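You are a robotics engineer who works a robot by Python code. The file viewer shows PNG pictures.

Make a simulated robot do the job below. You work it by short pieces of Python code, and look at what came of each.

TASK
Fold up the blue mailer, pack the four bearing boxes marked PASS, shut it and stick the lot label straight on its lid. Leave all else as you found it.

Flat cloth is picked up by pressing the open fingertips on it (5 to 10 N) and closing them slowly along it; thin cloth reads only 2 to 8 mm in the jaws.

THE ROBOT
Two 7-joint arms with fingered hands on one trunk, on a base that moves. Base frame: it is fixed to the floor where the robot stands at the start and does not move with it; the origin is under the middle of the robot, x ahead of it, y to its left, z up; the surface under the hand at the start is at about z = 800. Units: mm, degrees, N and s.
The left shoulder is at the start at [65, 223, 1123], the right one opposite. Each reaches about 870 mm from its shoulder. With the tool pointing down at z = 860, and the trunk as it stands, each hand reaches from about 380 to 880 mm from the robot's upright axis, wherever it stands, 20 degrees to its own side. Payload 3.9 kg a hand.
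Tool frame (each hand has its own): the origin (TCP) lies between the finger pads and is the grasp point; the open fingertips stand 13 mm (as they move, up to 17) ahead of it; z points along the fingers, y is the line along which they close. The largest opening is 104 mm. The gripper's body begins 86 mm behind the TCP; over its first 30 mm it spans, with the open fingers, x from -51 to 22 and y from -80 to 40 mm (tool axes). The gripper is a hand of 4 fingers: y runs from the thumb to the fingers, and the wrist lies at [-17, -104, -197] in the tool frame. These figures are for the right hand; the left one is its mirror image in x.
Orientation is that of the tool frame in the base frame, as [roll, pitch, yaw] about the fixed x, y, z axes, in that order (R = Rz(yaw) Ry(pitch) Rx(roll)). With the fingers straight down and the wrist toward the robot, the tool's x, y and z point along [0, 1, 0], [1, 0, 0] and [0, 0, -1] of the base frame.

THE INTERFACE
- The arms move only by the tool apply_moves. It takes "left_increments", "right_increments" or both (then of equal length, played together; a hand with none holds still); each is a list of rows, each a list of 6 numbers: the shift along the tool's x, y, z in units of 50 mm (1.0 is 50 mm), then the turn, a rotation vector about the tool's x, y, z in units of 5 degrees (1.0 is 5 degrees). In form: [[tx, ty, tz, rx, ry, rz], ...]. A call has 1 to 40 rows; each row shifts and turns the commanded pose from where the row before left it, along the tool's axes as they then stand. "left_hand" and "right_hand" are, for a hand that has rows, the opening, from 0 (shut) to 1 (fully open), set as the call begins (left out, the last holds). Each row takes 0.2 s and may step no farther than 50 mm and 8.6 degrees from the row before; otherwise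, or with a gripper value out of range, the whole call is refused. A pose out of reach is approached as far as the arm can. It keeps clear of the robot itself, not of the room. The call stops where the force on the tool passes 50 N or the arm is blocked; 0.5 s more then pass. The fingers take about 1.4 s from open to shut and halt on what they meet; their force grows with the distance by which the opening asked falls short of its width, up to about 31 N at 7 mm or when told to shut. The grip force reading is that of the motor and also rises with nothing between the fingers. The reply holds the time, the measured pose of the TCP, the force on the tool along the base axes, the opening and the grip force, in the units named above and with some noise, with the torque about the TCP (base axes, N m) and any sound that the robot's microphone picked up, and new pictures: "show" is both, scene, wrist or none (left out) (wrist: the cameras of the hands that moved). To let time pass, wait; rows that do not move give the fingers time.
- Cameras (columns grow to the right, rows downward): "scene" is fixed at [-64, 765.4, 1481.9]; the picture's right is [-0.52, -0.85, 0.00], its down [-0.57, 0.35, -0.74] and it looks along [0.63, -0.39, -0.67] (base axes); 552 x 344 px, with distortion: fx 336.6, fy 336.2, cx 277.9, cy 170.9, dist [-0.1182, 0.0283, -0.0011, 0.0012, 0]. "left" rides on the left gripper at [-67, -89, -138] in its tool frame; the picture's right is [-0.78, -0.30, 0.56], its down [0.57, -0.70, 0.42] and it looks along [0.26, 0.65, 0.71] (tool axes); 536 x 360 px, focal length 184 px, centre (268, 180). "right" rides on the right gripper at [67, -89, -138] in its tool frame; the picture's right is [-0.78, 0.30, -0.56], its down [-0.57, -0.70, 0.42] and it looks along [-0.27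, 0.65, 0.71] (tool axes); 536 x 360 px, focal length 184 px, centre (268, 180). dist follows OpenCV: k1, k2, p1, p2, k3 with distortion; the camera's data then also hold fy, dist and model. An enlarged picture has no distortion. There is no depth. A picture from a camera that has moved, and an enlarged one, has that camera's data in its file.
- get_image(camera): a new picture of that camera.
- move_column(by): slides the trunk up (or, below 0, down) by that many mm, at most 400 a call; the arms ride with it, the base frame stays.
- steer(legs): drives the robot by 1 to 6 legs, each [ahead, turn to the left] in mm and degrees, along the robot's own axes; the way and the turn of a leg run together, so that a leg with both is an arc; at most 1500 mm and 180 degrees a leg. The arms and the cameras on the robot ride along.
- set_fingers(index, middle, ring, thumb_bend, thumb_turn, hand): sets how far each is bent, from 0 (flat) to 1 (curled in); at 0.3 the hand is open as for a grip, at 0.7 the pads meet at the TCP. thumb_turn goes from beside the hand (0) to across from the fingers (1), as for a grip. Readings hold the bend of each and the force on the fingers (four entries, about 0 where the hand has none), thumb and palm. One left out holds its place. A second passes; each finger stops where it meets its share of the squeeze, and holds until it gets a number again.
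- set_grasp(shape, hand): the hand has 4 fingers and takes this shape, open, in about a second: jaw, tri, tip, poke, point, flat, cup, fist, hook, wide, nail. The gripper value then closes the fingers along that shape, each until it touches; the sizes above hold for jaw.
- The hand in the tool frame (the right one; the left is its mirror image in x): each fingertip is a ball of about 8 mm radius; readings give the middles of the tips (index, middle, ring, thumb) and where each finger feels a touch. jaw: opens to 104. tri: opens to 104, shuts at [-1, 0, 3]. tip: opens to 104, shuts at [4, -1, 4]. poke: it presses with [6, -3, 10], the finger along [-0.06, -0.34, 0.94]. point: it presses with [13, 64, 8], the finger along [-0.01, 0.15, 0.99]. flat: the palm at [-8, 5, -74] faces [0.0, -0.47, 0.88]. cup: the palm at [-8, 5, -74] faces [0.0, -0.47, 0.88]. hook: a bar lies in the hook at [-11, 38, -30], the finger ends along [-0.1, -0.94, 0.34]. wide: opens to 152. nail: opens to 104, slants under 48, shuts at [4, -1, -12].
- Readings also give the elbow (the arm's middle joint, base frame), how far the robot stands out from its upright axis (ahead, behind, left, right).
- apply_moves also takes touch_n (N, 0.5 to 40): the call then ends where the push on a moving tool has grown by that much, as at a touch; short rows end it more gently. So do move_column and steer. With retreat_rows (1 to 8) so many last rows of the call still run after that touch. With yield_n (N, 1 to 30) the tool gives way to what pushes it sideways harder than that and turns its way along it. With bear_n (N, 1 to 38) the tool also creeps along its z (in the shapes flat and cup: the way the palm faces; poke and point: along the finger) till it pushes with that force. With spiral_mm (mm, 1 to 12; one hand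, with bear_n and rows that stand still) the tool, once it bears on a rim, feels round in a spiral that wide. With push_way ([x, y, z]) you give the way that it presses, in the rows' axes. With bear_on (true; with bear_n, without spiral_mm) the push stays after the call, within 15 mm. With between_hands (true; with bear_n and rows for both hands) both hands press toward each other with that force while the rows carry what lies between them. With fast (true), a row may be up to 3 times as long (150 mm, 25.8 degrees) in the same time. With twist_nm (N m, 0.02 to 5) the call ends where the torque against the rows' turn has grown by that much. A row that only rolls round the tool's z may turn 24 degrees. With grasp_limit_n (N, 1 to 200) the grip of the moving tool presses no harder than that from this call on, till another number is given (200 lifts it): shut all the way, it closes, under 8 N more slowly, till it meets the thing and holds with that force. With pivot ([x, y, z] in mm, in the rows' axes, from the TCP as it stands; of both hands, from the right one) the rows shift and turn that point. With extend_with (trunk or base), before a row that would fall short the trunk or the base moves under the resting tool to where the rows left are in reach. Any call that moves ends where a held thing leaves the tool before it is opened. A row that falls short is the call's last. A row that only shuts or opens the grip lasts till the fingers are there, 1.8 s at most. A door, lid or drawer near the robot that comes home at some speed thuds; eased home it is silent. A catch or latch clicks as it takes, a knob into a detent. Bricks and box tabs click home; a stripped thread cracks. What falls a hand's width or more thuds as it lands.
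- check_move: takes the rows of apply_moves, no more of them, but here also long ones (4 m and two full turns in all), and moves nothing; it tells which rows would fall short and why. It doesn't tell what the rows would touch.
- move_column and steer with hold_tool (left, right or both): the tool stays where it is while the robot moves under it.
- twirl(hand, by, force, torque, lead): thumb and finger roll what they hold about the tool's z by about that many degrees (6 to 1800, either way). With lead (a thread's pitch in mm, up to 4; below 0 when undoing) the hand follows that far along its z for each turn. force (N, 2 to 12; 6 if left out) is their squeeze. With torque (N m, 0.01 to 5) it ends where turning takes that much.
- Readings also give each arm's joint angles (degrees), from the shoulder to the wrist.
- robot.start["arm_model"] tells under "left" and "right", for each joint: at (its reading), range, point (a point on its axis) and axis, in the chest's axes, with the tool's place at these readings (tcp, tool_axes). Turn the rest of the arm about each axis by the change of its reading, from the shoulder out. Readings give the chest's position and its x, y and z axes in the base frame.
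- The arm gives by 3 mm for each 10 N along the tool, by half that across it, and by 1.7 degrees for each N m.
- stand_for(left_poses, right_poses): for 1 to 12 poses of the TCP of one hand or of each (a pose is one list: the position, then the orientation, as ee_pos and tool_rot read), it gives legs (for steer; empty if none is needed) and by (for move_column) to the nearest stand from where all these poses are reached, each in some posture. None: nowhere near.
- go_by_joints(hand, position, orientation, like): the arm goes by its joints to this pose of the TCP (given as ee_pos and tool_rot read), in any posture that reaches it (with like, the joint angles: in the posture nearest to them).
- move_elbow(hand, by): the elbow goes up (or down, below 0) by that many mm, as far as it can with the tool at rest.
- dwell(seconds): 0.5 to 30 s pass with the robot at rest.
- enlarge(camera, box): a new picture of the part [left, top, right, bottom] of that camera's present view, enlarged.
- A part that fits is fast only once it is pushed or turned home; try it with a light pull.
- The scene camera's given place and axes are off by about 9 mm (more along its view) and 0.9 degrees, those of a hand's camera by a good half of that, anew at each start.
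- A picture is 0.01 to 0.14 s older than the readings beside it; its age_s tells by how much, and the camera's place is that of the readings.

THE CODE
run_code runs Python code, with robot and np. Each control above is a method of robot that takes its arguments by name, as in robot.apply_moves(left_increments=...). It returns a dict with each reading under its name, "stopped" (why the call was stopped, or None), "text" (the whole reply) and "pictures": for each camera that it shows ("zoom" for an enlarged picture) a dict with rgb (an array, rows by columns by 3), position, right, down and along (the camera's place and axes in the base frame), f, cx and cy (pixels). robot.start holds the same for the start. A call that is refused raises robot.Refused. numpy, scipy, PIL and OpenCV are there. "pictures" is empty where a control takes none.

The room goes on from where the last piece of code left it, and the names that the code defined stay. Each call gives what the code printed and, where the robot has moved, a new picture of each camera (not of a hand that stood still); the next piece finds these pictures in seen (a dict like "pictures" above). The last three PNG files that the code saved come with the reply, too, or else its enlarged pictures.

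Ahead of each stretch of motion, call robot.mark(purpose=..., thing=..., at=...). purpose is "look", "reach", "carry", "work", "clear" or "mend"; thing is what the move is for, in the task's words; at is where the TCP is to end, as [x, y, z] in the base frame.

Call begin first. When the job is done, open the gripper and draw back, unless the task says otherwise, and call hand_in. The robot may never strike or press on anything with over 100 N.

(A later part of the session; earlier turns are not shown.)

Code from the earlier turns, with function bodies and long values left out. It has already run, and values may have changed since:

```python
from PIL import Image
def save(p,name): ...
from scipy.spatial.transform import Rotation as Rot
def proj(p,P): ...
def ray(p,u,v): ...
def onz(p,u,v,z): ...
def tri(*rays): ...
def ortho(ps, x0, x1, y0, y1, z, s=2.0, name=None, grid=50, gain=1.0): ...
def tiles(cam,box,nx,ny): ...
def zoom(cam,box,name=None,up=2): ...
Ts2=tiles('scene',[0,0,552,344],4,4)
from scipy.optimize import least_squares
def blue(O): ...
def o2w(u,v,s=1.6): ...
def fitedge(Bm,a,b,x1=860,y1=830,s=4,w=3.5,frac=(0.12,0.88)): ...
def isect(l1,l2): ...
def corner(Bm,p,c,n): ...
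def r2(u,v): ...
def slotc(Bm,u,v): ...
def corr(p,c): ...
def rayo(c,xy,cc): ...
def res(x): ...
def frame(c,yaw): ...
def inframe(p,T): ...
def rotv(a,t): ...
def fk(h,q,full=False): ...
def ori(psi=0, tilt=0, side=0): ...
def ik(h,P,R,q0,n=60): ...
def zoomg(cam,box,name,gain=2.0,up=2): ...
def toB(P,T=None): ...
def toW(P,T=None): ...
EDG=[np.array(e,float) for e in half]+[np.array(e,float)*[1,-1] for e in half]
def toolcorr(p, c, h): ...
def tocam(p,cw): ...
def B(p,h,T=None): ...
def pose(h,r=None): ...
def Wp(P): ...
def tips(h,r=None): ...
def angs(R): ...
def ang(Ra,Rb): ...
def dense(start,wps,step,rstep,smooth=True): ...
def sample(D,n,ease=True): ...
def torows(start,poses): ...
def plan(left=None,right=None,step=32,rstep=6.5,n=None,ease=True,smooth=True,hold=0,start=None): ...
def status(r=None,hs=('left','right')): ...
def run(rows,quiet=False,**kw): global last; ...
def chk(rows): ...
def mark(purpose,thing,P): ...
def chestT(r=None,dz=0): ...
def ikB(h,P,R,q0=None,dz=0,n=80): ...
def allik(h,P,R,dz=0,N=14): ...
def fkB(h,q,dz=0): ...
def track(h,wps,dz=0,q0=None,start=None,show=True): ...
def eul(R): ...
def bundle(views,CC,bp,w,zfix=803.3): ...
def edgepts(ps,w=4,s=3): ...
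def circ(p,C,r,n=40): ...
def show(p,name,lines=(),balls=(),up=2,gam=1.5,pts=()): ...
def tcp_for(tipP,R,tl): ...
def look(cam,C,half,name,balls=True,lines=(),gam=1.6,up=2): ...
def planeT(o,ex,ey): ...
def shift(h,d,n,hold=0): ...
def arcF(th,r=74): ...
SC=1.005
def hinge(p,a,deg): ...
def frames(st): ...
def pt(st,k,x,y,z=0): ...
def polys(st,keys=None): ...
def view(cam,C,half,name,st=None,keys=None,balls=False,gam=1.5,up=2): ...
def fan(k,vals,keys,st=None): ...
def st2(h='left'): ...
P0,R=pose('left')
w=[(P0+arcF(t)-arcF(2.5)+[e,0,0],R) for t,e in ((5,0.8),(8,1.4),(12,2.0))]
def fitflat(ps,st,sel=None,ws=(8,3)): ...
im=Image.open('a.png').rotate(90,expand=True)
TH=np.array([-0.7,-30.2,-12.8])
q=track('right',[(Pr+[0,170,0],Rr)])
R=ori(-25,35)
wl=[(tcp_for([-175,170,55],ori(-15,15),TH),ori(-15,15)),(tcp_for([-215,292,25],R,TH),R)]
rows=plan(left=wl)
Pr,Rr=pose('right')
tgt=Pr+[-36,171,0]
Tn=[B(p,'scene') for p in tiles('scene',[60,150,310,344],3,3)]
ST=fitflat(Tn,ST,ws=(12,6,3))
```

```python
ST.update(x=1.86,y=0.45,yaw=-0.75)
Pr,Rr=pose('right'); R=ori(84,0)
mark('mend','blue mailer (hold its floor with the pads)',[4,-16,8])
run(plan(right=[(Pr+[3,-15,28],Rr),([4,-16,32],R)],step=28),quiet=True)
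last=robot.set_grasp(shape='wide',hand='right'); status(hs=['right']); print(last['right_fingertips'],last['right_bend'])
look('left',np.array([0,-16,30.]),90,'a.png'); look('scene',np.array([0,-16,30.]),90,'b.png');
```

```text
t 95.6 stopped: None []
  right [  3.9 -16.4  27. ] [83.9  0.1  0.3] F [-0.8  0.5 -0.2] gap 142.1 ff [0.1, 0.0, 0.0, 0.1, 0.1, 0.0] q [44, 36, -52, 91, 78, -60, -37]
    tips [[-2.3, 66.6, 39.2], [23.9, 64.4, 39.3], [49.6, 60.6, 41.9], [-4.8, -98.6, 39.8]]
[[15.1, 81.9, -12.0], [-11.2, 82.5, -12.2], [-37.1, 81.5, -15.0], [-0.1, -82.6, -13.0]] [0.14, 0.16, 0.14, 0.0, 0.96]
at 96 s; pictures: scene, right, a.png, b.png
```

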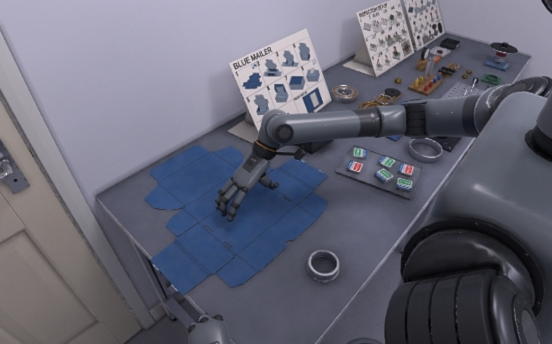

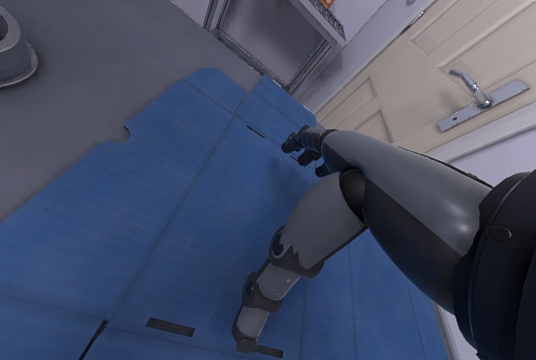

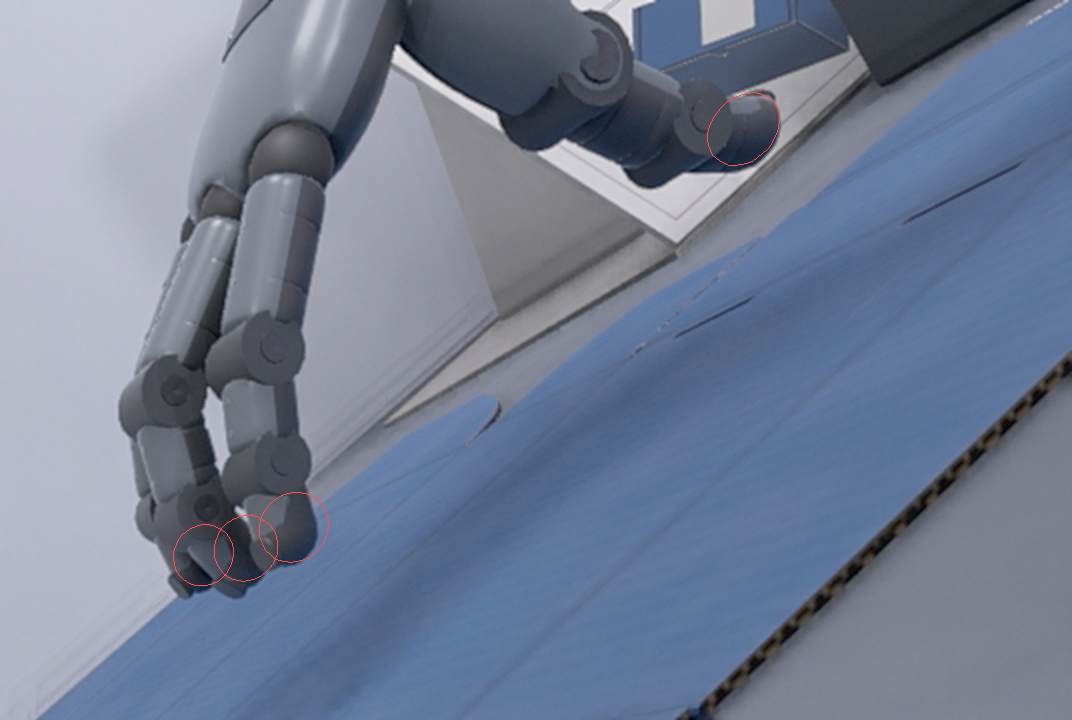

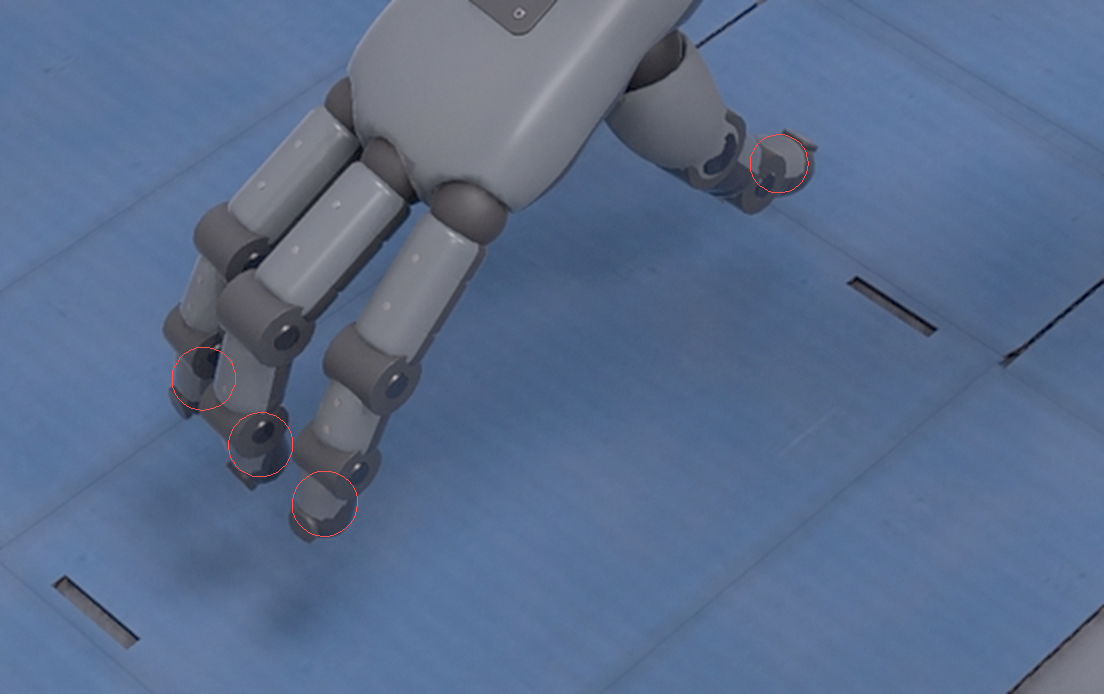

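```python
last=robot.set_fingers(hand='right',index=0.04,middle=0.04,ring=0.04); ft=np.array(last['right_fingertips']); print(ft,last['right_bend'])
zf=ft[:3,2].max(); tl=np.degrees(np.arctan2(zf-ft[3,2],ft[1,1]-ft[3,1])); R=ori(84,tl); print(tl)
low=(ft@R.T)[:,2].min(); Pt=np.array([4,-18,8-low])
run(plan(right=[(Pt+[0,0,5],R)],step=12),quiet=True)
run(plan(right=[(Pt-[0,0,6],R)],step=2.5,ease=False),touch_n=2,quiet=True)
run({'right_increments':[[0.]*6]*4},bear_n=10,bear_on=True); st2('right')
Pr,Rr=pose('right'); mark('carry','blue mailer (slide it over the table edge)',Pr+[-6,30,0])
run(shift('right',[-6,30,0],5,hold=2),bear_n=10,bear_on=True); st2('right')
view('scene',[0,0,0],260,'a.png',st={**ST,'x':ST['x']-6,'y':ST['y']+30});
```

```text
[[ 16.1  91.5 -19.8]
 [-11.5  89.1  -7.7]
 [-38.4  92.8 -18.9]
 [  0.3 -84.3 -13.4]] [0.05, 0.12, 0.04, 0.0, 0.96]
1.8827473288052292
t 100.6 stopped: None ["right joints allow a turn about the tool's z of: [150.0, -70.0]"]
  right [  4.2 -18.2  -6.3] [83.7  1.2 -0.3] F [0.  0.4 8.3] gap 161.4 ff [0.0, 0.1, 0.0, 0.1, 7.8, 0.0] q [42, 34, -52, 87, 78, -57, -42]
    tips [[-1.9, 74.1, 15.3], [25.8, 79.8, 9.2], [52.3, 70.0, 15.5], [-5.4, -101.9, 6.8]]
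  touch [None, None, None, [-4.9, -102.9, -0.1]] meanF [-0.21  0.57  5.82] tipsT [[16.1, 91.5, -19.8], [-10.8, 100.1, -13.4], [-38.2, 93.4, -19.7], [0.2, -84.0, -14.9]] [0.05, 0.04, 0.04, 0.0, 0.96]
t 102.1 stopped: None ["right joints allow a turn about the tool's z of: [130.0, -70.0]"]
  right [-1.5  8.5 -8.9] [83.9  0.9 -0.3] F [ 1.2 -5.   9.4] gap 161.3 ff [0.0, 0.0, 0.0, 0.0, 9.5, 0.0] q [43, 31, -54, 86, 75, -57, -38]
    tips [[-7.9, 100.9, 12.2], [19.8, 106.7, 6.1], [46.3, 97.0, 12.4], [-9.5, -76.0, 5.3]]
  touch [None, None, None, [-9.6, -76.5, -1.8]] meanF [ 1.09 -5.34  9.16] tipsT [[16.1, 91.5, -19.8], [-10.8, 100.1, -13.4], [-38.2, 93.4, -19.7], [-1.2, -84.7, -15.6]] [0.05, 0.04, 0.04, 0.0, 0.96]
at 102 s; pictures: scene, right, a.png
```

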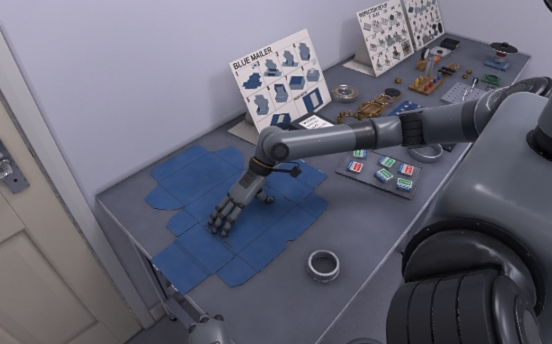

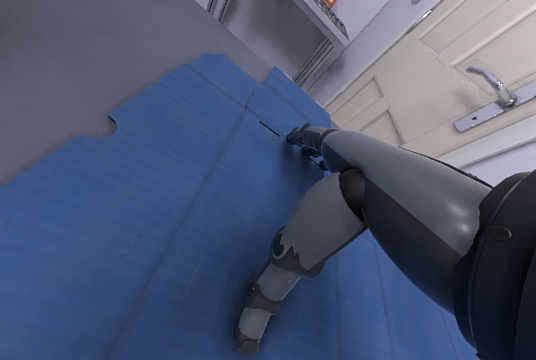

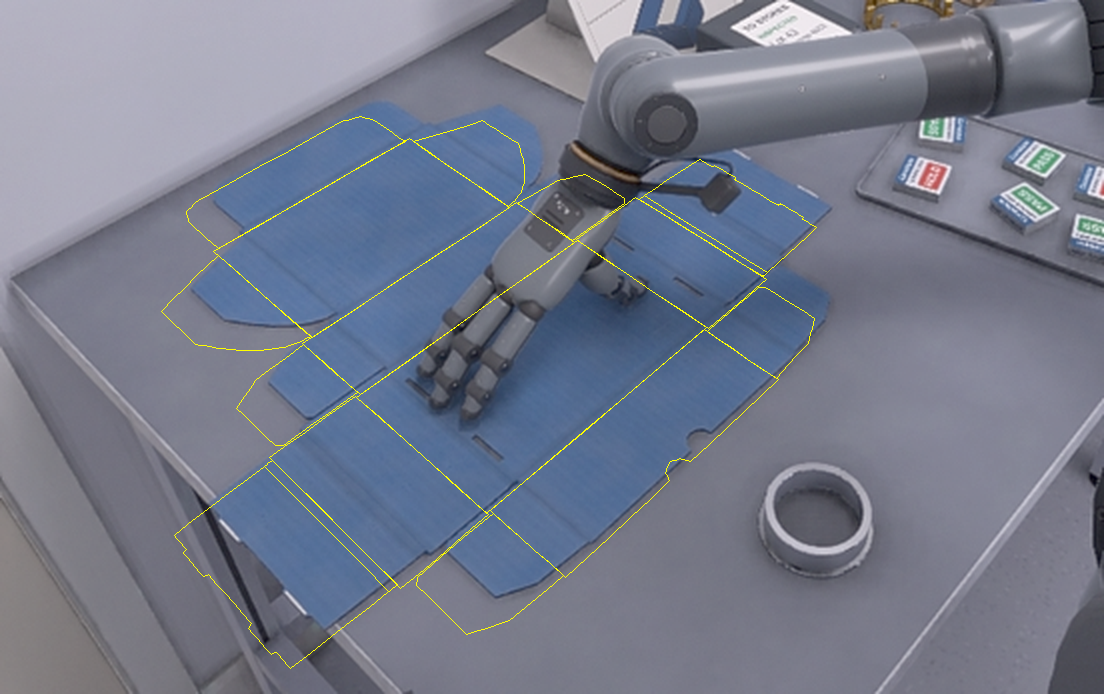

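```python
Pr,Rr=pose('right'); R=ori(5,0)
w=[([30,-60,40],ori(60,0))]; mark('mend','blue mailer (push it by its edge)',[107,-198,30])
run(plan(right=[(Pr+[3,-8,22],Rr)]+w,step=25),quiet=True)
last=robot.set_grasp(shape='tip',hand='right')
rows=plan(right=[([107,-198,30],R)],hold=2); chk(rows)
run(rows,right_hand=0.24); print(last['right_fingertips'],last['right_bend'])
Tn=[B(p,'scene') for p in tiles('scene',[135,135,335,305],3,4)]; ST=fitflat(Tn,ST)
view('right',[105,-181,0],70,'a.png',balls=True);
```

```text
every row is in reach
right fingertips at the last pose, as now bent (base frame): [[701.0, 405.0, 829.0], [654.0, 360.0, 873.0], [658.0, 341.0, 881.0], [596.0, 348.0, 832.0]]
t 107.2 stopped: None ["right joints allow a turn about the tool's z of: [110.0, -90.0]"]
  right [ 107.4 -198.1   30.7] [ 4.8 -0.2 -0.1] F [ 0.3  0.1 -0.7] gap 25.9 ff [0.1, 0.0, 0.0, 0.1, 0.0, 0.0] q [31, 38, -39, 88, 27, -60, 38]
    tips [[125.9, -187.6, 27.3], [105.7, -208.8, 76.5], [103.2, -228.8, 84.3], [86.0, -200.2, 27.9]]
[[9.0, 19.4, 3.3], [-10.6, -2.7, -45.8], [-30.3, -6.9, -53.6], [-0.3, -21.5, 2.8]] [0.61, 0.93, 0.95, 0.61, 1.0]
blank [ 1.77  0.62 -0.76] 431 0.2
at 107 s; pictures: scene, right, a.png
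```

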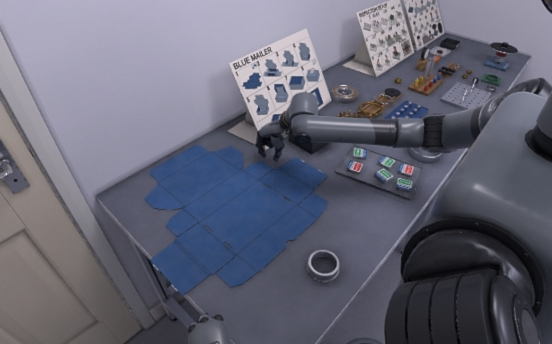

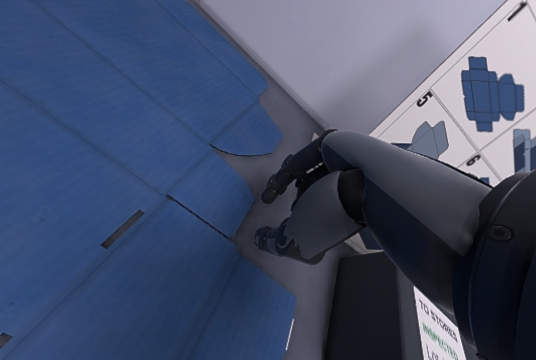

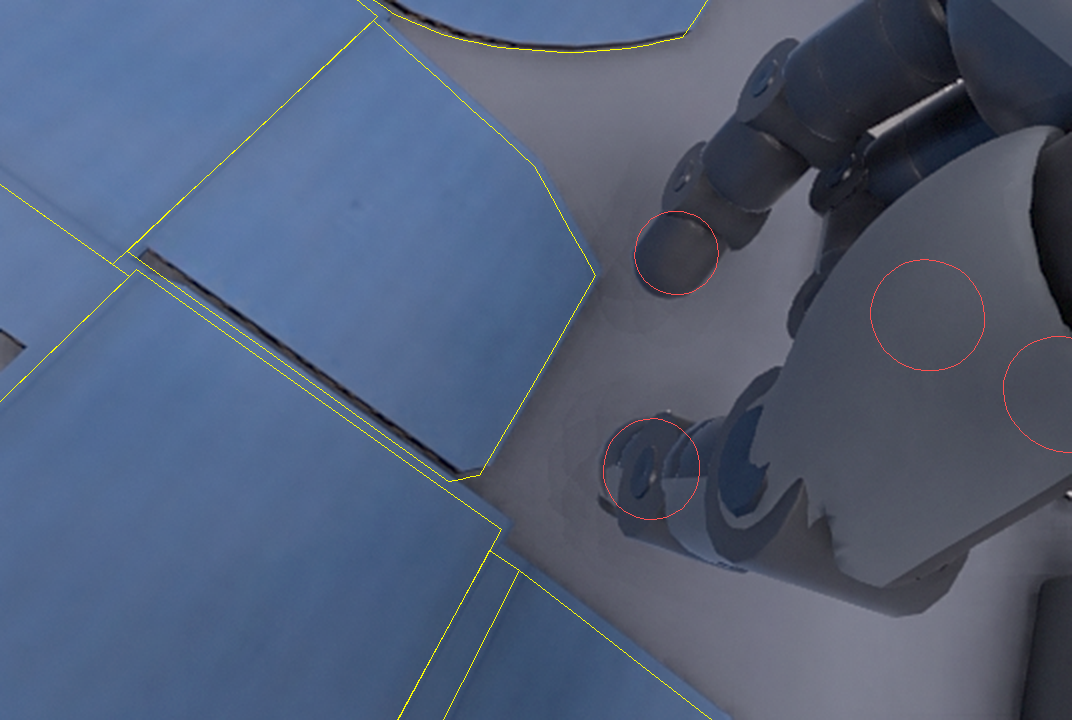

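```python
ft=np.array(last['right_fingertips']); mid=(ft[0]+ft[3])/2; R=ori(-13.5,0.6)
P1=tcp_for([108.5,-194,13],R,mid); P2=tcp_for([108.5,-194,3],R,mid)
mark('reach','blue mailer (push it by its edge)',P2)
run(plan(right=[(P1,R)],step=10,rstep=5),quiet=True)
run(plan(right=[(P2,R)],step=2,ease=False),touch_n=1.5,quiet=True)
Pr,Rr=pose('right'); mark('carry','blue mailer (slide it over the table edge)',Pr+[-11,62,0])
run(plan(right=[(Pr+[-11,62,0],Rr)],step=9,hold=2),bear_n=3); st2('right')
st={**ST,'x':ST['x']-10,'y':ST['y']+55}
Tn=[B(p,'scene') for p in tiles('scene',[100,135,335,330],3,3)]; st=fitflat(Tn,st,ws=(12,6,3))
view('scene',[0,60,0],280,'a.png',st=st);
```

```text
t 112.5 stopped: None ["right joints allow a turn about the tool's z of: [80.0, -110.0]"]
  right [  98.3 -138.2   10.7] [-13.2   0.7  -0.2] F [ 2.5 -1.6  3.7] gap 26.2 ff [1.1, 0.0, 0.0, 0.0, 4.9, 0.0] q [32, 26, -43, 84, 7, -70, 62]
    tips [[120.2, -134.2, 6.1], [92.7, -147.6, 56.5], [84.0, -165.8, 64.3], [76.8, -133.3, 7.6]]
  touch [[123.0, -130.9, -2.1], None, None, [74.5, -134.4, -0.8]] meanF [ 1.82 -2.32  4.5 ] tipsT [[9.0, 20.4, 4.8], [-10.6, -2.7, -45.8], [-30.3, -6.9, -53.6], [-0.1, -22.1, 2.8]] [0.59, 0.93, 0.95, 0.6, 1.0]
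blank [-9.49 50.67  1.31] 416 0.23
at 112 s; pictures: scene, right, a.png
```

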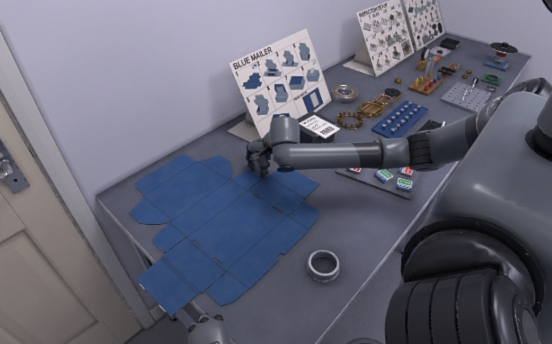

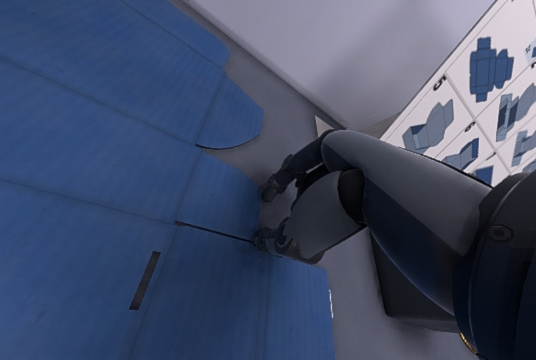

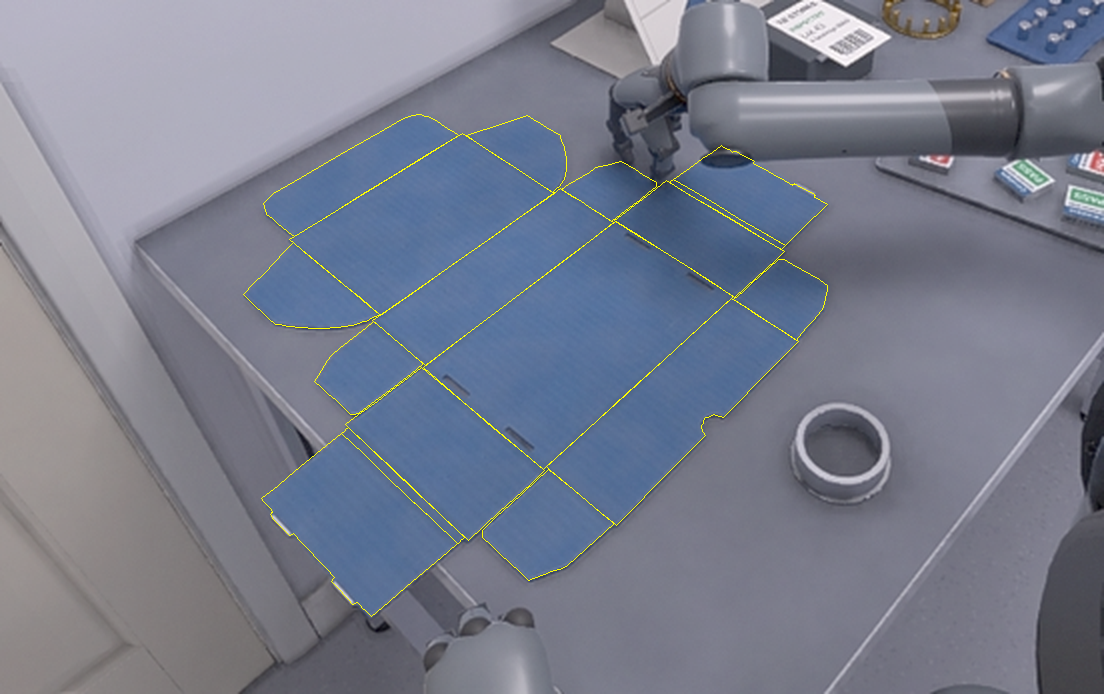

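```python
Pr,Rr=pose('right'); tg=Pr+[-25,122,0]; mark('carry','blue mailer (slide it over the table edge)',tg)
run(plan(right=[(tg,Rot.from_euler('z',-1.8,degrees=True).as_matrix()@Rr)],step=12,hold=2),bear_n=3); st2('right')
st={**st,'x':st['x']-25,'y':st['y']+122,'yaw':0}
Tn=[B(p,'scene') for p in tiles('scene',[50,150,310,344],3,3)]; ST=fitflat(Tn,st,ws=(12,6,3))
view('scene',[0,160,0],280,'a.png');
```

```text
t 115.5 stopped: None ["right joints allow a turn about the tool's z of: [60.0, -120.0]"]
  right [ 72.9 -15.6  10. ] [-14.8   0.4  -0.3] F [ 0.  -2.5  3.4] gap 27.1 ff [0.0, 0.1, 0.0, 0.0, 6.2, 0.0] q [36, 12, -49, 78, -1, -78, 71]
    tips [[93.3, -12.3, 6.5], [67.3, -24.9, 55.8], [58.1, -42.8, 63.7], [52.1, -9.4, 7.3]]
  touch [None, None, None, [50.4, -11.0, -1.6]] meanF [ 0.51 -1.7   3.37] tipsT [[8.5, 18.9, 3.6], [-10.6, -2.7, -45.8], [-30.3, -6.9, -53.6], [0.7, -21.7, 2.5]] [0.62, 0.93, 0.95, 0.6, 1.0]
blank [-34.14 172.03   1.55] 355 0.25
at 116 s; pictures: scene, right, a.png
```

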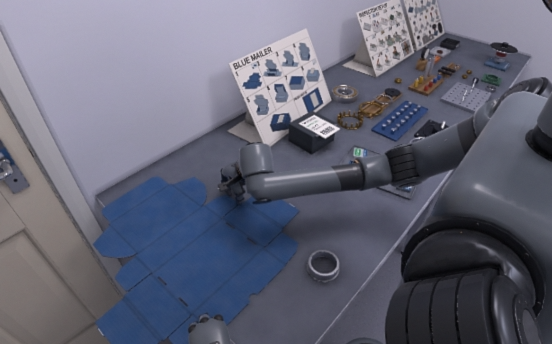

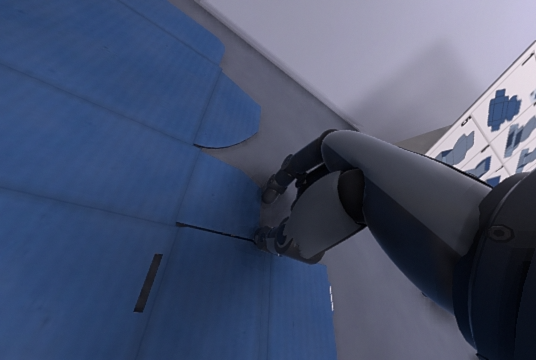

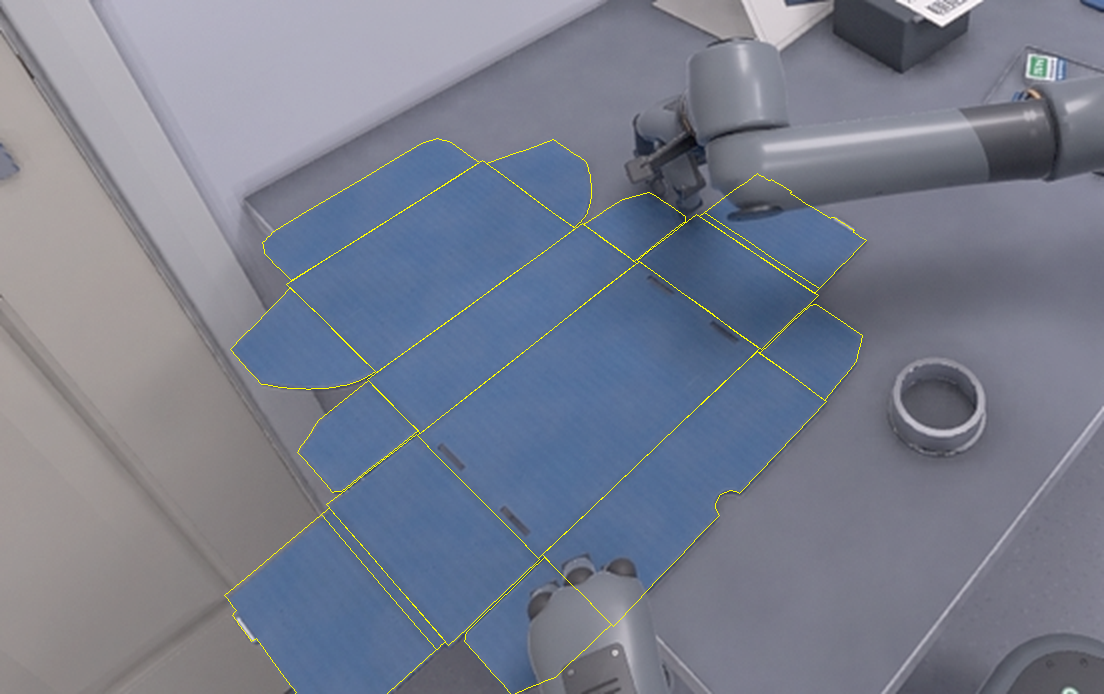

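```python
def BX(P,st=None):
    st=st or ST; return frame([st['x'],st['y'],0],st['yaw'])[:3]@np.r_[P,1.]
def XB(P,st=None):
    st=st or ST; T=frame([st['x'],st['y'],0],st['yaw']); return T[:3,:3].T@(np.asarray(P,float)-T[:3,3])
Pr,Rr=pose('right'); R=ori(90,2); FT=np.array([-11,105,-19.])
P1=tcp_for(BX([0,-55,45]),R,FT); print(P1)
w=[(Pr+[-4,-5,22],Rr),(P1,R)]; rows=plan(right=w); chk(rows)
mark('reach','blue mailer (hold its floor down)',P1-[0,0,36]); run(rows,quiet=True)
last=robot.set_grasp(shape='flat',hand='right'); last=robot.dwell(seconds=0.5); status(hs=['right']); print(last['right_fingertips'],last['right_bend'])
view('left',BX([0,-80,30]),130,'a.png',balls=True); view('scene',BX([0,-80,30]),130,'b.png',balls=True);
```

```text
[-43.65200714  12.78004433  22.34712713]
every row is in reach
right fingertips at the last pose, as now bent (base frame): [[430.0, 543.0, 821.0], [455.0, 526.0, 870.0], [475.0, 528.0, 878.0], [450.0, 508.0, 821.0]]
t 121.0 stopped: None []
  right [-44.3  14.3  22.6] [89.7  2.1 -0.3] F [-0.9 -0.4  0.4] gap 96.0 ff [0.1, 0.1, 0.0, 0.0, 0.0, 0.1] q [42, 37, -55, 98, 77, -58, -37]
    tips [[-60.1, 108.2, 50.0], [-32.7, 119.5, 45.3], [-4.8, 110.0, 49.8], [-86.6, 68.9, 71.3]]
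[[16.2, 94.7, -24.1], [-11.1, 106.0, -18.8], [-39.1, 96.8, -23.5], [42.3, 56.1, -46.9]] [0.01, 0.0, 0.0, 0.33, 0.01]
at 121 s; pictures: scene, right, a.png, b.png
```

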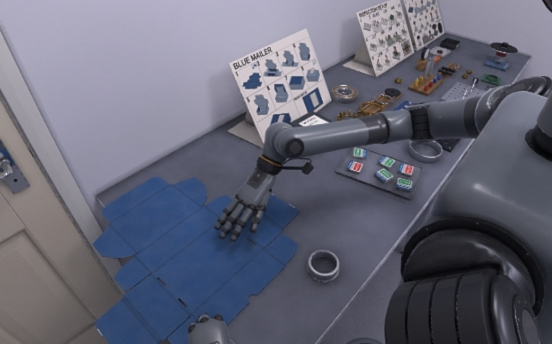

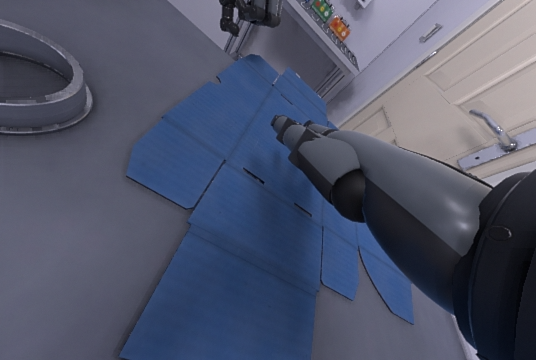

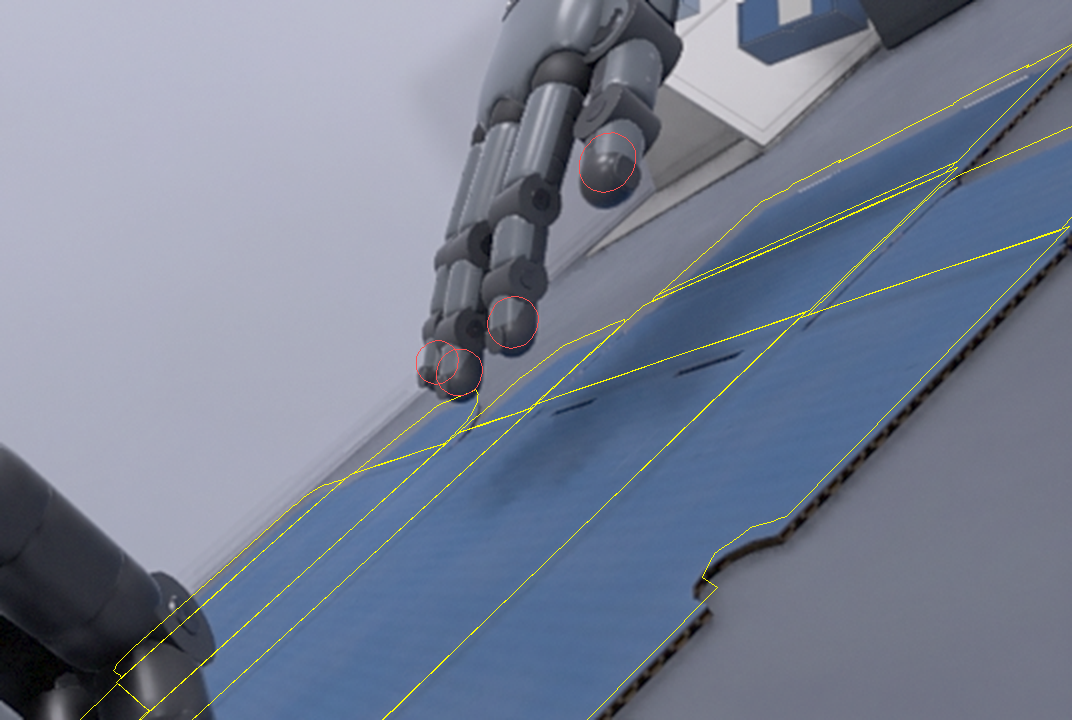

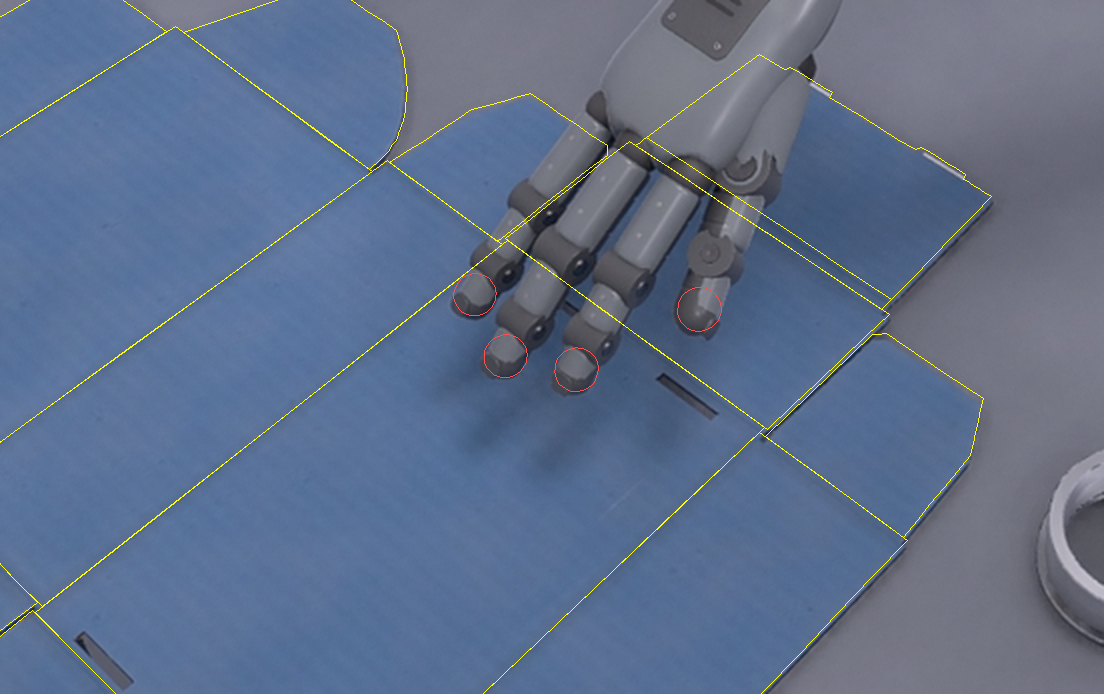

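```python
FT=np.array([-11.1,106,-18.8]); R=ori(91,1)
run(plan(right=[(tcp_for(BX([12,-52,14]),R,FT),R)],step=14),quiet=True)
run(plan(right=[(tcp_for(BX([12,-52,2]),R,FT),R)],step=2.5,ease=False),touch_n=3,quiet=True)
run({'right_increments':[[0.]*6]*6},bear_n=18,bear_on=True,push_way=[0,0,1]); st2('right')
TH=np.array([-0.6,-30.4,-12.6]); R=ori(-25,35)
def wallpt(th,r,y,off=9):
    t=np.radians(th); return BX([-73.4-r*np.cos(t)-off*np.sin(t),y,-0.75+r*np.sin(t)-off*np.cos(t)])
A=wallpt(0,62,112,14); print(A)
w=[(tcp_for([-205,289,-5],R,TH),R),(tcp_for([-196,285,-14],R,TH),R),(tcp_for(A,R,TH),R)]
rows=plan(left=w,step=10); chk(rows); mark('reach','front wall of the blue mailer',w[-1][0])
run(rows,touch_n=4); st2()
view('left',A,60,'a.png',balls=True); view('scene',A,100,'b.png',balls=True);
```

```text
t 125.9 stopped: None ["right joints allow a turn about the tool's z of: [130.0, -80.0]"]
  right [-28.   15.5 -26.7] [91.   3.5 -0.6] F [-0.7 -3.4 12.1] gap 0.0 ff [3.6, 7.0, 1.4, 0.1, 0.1, 0.0] q [41, 32, -56, 87, 80, -55, -47]
    tips [[-47.3, 110.3, 5.4], [-19.1, 122.1, 3.6], [9.2, 111.8, 5.2], [-70.1, 67.7, 22.2]]
  touch [[-47.1, 111.0, -1.0], [-19.3, 122.6, -1.2], [9.3, 113.1, -1.1], None] meanF [-0.34 -2.86  9.34] tipsT [[17.4, 96.9, -26.5], [-11.0, 108.1, -23.7], [-39.1, 97.4, -25.6], [40.7, 55.8, -46.0]] [0.0, 0.0, 0.0, 0.7, 0.02]
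[-172.5203266   280.32887141  -14.75      ]
every row is in reach
left fingertips at the last pose, as now bent (base frame): [[232.0, 735.0, 823.0], [242.0, 751.0, 831.0], [237.0, 771.0, 835.0], [237.0, 740.0, 788.0]]
t 129.3 stopped: None ["left joints allow a turn about the tool's z of: [250.0, -40.0]"]
  left [-144.6  265.5   -6.3] [-24.7  35.1   0. ] F [-0.1  1.1  0.3] gap 20.8 ff [0.0, 0.1, 0.1, 0.1, 0.1, 0.0] q [-36, 46, -18, 117, 7, 7, 20]
    tips [[-180.6, 274.5, 21.3], [-166.0, 288.2, 29.6], [-166.2, 308.0, 33.9], [-174.1, 278.4, -13.5]]
  touch None meanF None tipsT [[-6.9, -13.9, -43.6], [11.6, -3.0, -46.0], [29.5, -7.4, -54.4], [-0.6, -30.4, -12.6]] [0.93, 0.93, 0.95, 0.41, 1.0]
at 129 s; pictures: scene, right, left, a.png, b.png
```

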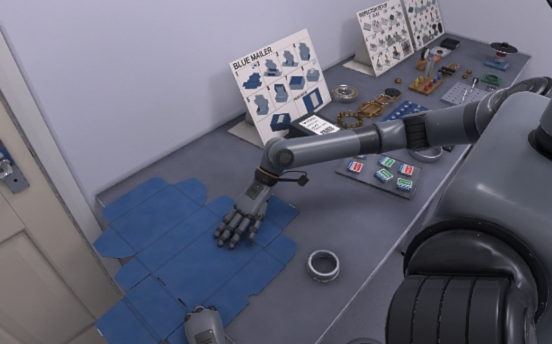

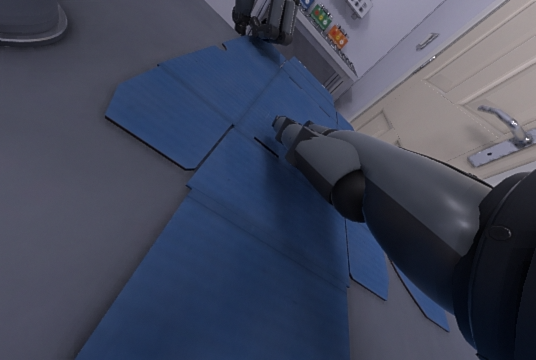

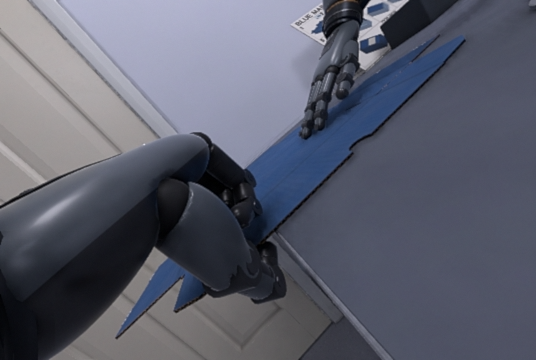

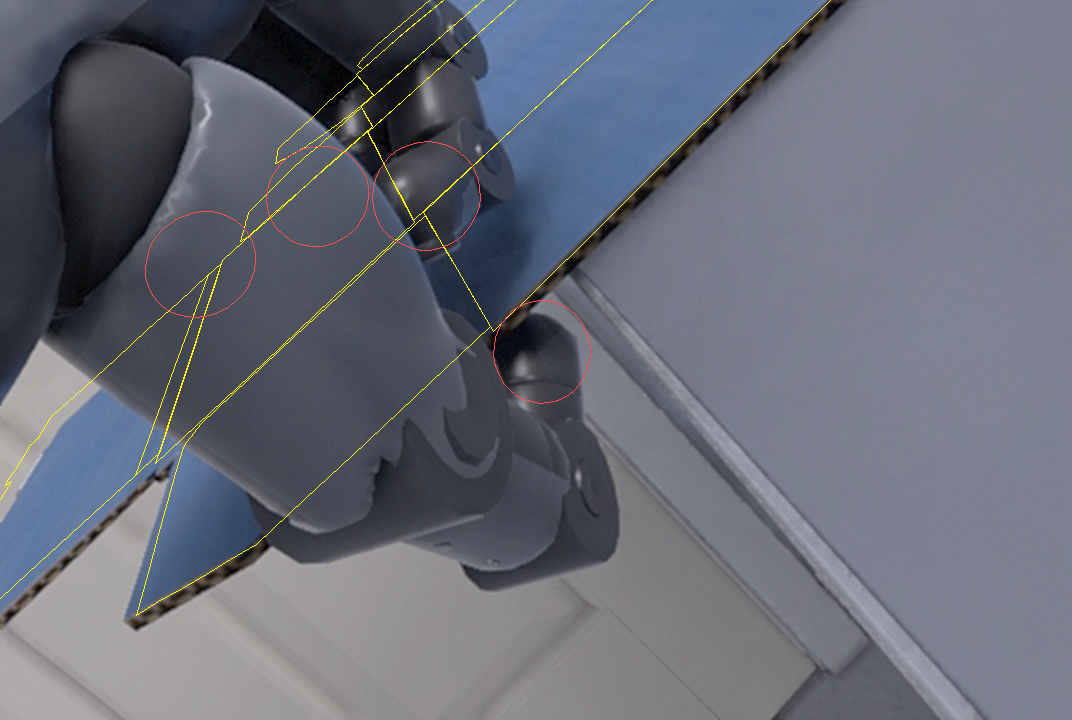

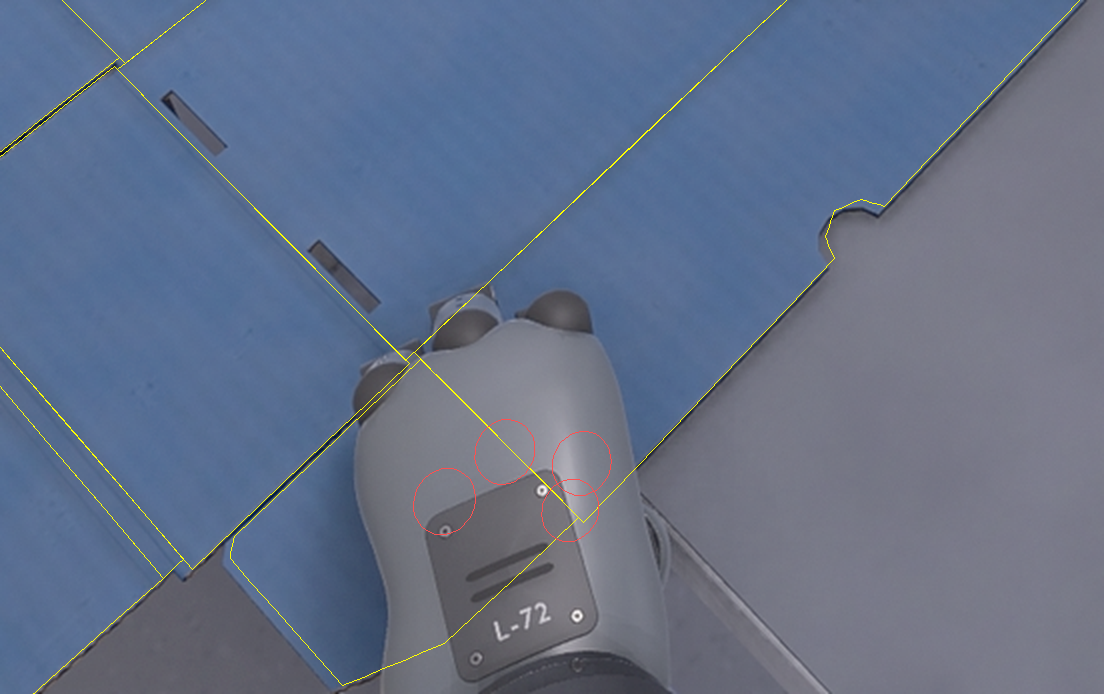

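```python
def wp(th,r,y,psi,tilt,off=9,side=0): R=ori(psi,tilt,side); return (tcp_for(wallpt(th,r,y,off),R,TH),R)
w=[wp(2,62,112,-25,35),wp(12,62,111,-25,35),wp(25,62,110,-24,33),wp(37,62,106,-22,30),wp(50,62,100,-20,26)]
mark('work','front wall of the blue mailer',w[-1][0])
run(plan(left=w,step=7,hold=3)); st2(); status(hs=['right'])
view('right',BX([-100,0,30]),110,'a.png',st={**ST,'F':50}); view('scene',BX([-60,0,30]),170,'b.png',st={**ST,'F':50});
```

```text
t 132.1 stopped: None ["left joints allow a turn about the tool's z of: [300.0, -50.0]"]
  left [-126.   259.4   42. ] [-19.9  26.2   0.1] F [-2.2  0.9 -2.1] gap 22.2 ff [0.0, 0.0, 0.0, 0.0, 4.2, 0.1] q [-34, 48, -15, 129, 7, -17, 26]
    tips [[-158.2, 263.7, 74.9], [-143.7, 278.1, 81.9], [-144.8, 297.5, 87.6], [-158.6, 270.4, 38.9]]
  touch [None, None, None, [-154.2, 270.7, 43.5]] meanF [-2.99  1.03 -3.46] tipsT [[-6.9, -13.9, -43.6], [11.6, -3.0, -46.0], [29.5, -7.4, -54.4], [-0.8, -32.2, -12.4]] [0.93, 0.93, 0.95, 0.4, 1.0]
t 132.1 stopped: None ["left joints allow a turn about the tool's z of: [300.0, -50.0]"]
  right [-27.6  19.6 -24.6] [90.9  5.  -1. ] F [ 0.3 -2.5 19.2] gap 0.0 ff [0.0, 19.1, 0.0, 0.0, 0.0, 0.0] q [41, 32, -56, 87, 81, -54, -48]
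    tips [[-47.1, 112.7, 7.0], [-19.1, 123.4, 4.7], [9.6, 114.7, 7.6], [-69.9, 70.5, 25.3]]
at 132 s; pictures: scene, right, left, a.png, b.png
```

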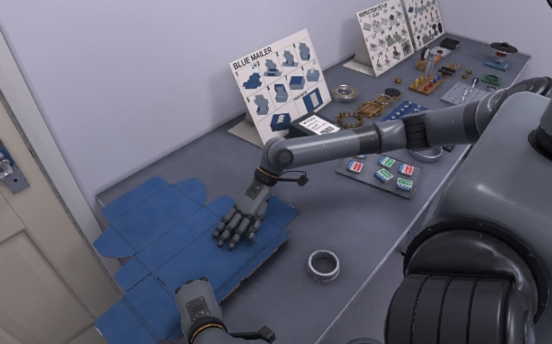

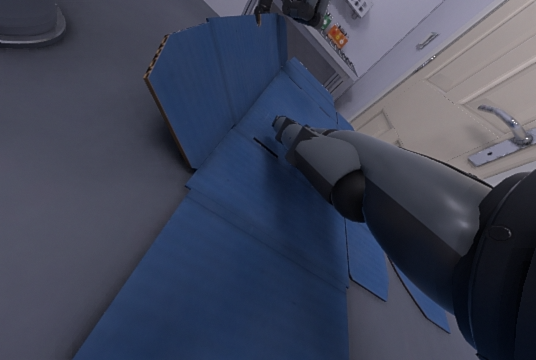

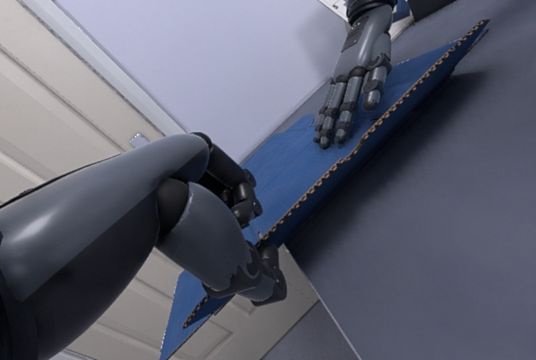

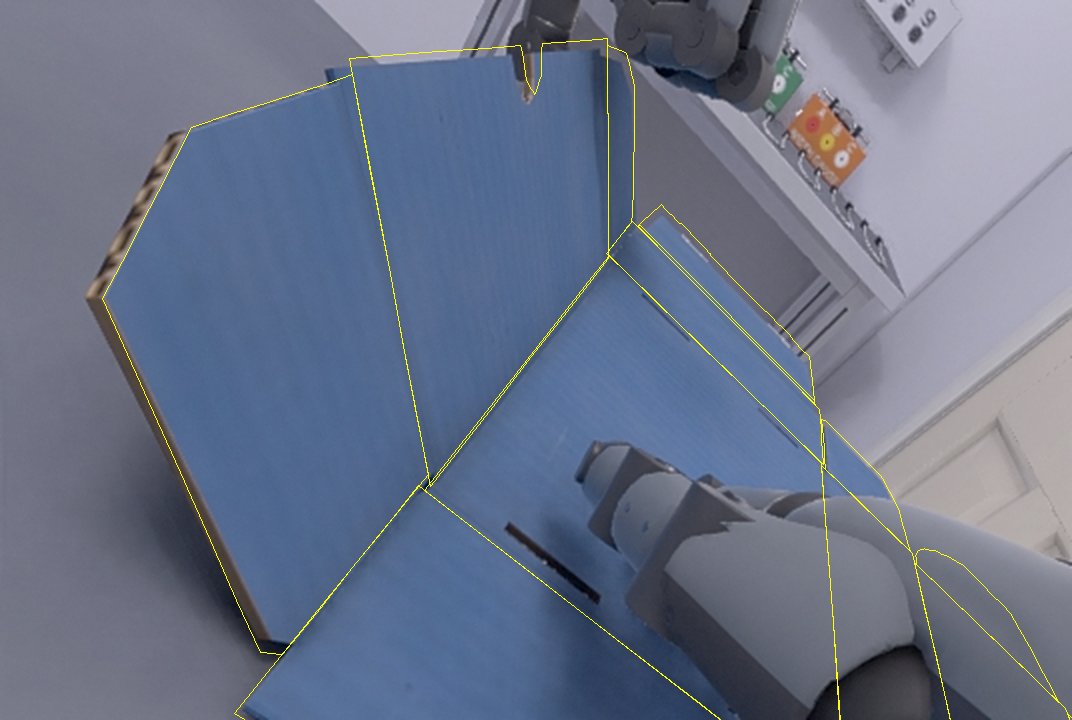

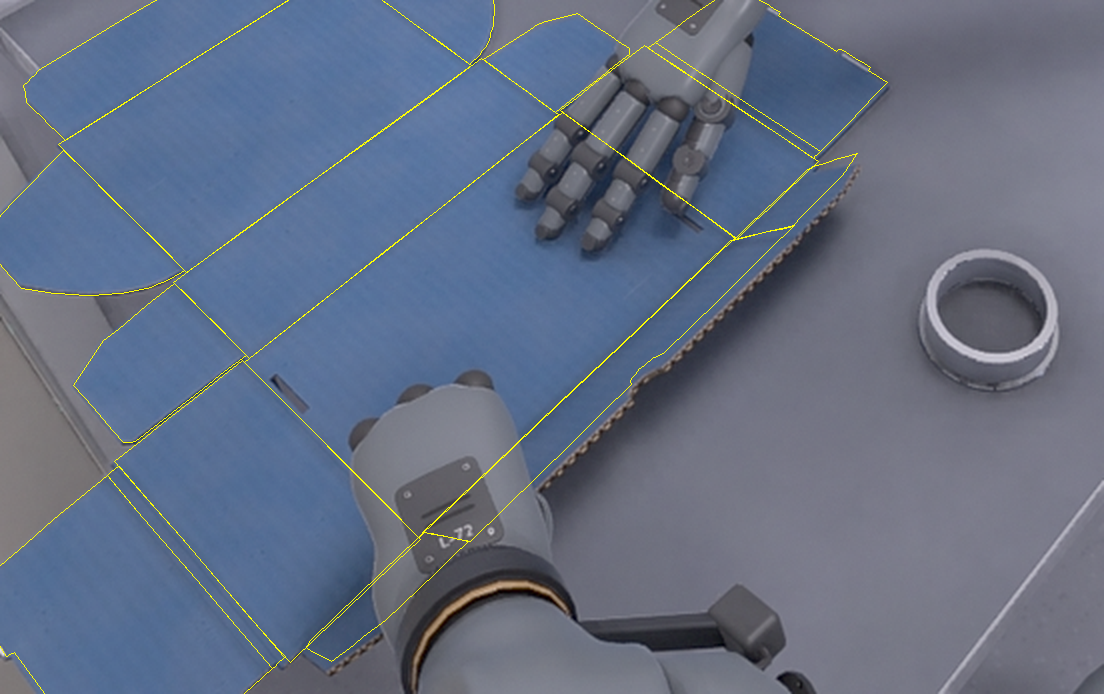

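```python
w=[wp(62,61,85,-20,24,8),wp(76,61,68,-20,22,7.5),wp(90,61,55,-20,20,7.5),wp(103,61,50,-20,18,7.5),wp(116,61,50,-20,16,7.5)]
rows=plan(left=w,step=9,hold=3); chk(rows); mark('work','front wall of the blue mailer',w[-1][0])
run(rows); st2(); status(hs=['right'])
look('right',BX([-60,-60,40]),80,'a.png',balls=False,lines=fan('F',[110,115],['F','eFR'])+polys(ST,['base']))
look('scene',BX([-60,60,30]),130,'b.png',balls=False,lines=fan('F',[110,115],['F','eFL'])+polys(ST,['base','OL']));
```

```text
every row is in reach
left fingertips at the last pose, as now bent (base frame): [[344.0, 704.0, 894.0], [355.0, 721.0, 899.0], [349.0, 741.0, 906.0], [336.0, 710.0, 858.0]]
t 135.2 stopped: None ["left joints allow a turn about the tool's z of: [40.0, -100.0]"]
  left [-60.1 210.1  53.7] [-20.1  15.7   0. ] F [-3.9  0.4  0.3] gap 21.6 ff [0.1, 0.0, 0.0, 0.0, 3.5, 0.0] q [-10, 49, -25, 126, 14, -42, 30]
    tips [[-86.1, 212.3, 91.9], [-70.5, 226.2, 97.1], [-70.5, 245.3, 104.0], [-92.6, 221.4, 57.8]]
  touch [None, None, None, [-83.1, 222.8, 52.0]] meanF [-3.75  0.6   0.08] tipsT [[-6.9, -13.9, -43.6], [11.6, -3.0, -46.0], [29.5, -7.4, -54.4], [-0.5, -32.0, -13.3]] [0.93, 0.93, 0.95, 0.4, 1.0]
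t 135.2 stopped: None ["left joints allow a turn about the tool's z of: [40.0, -100.0]"]
  right [-27.9  19.7 -24.1] [90.8  4.8 -1. ] F [-0.2 -0.2 18.8] gap 0.0 ff [0.0, 18.5, 0.0, 0.1, 0.0, 0.1] q [41, 32, -56, 87, 81, -54, -48]
    tips [[-46.1, 112.2, 8.0], [-18.8, 123.7, 4.2], [9.5, 114.8, 7.8], [-70.1, 70.9, 25.7]]
at 135 s; pictures: scene, left, a.png, b.png
```

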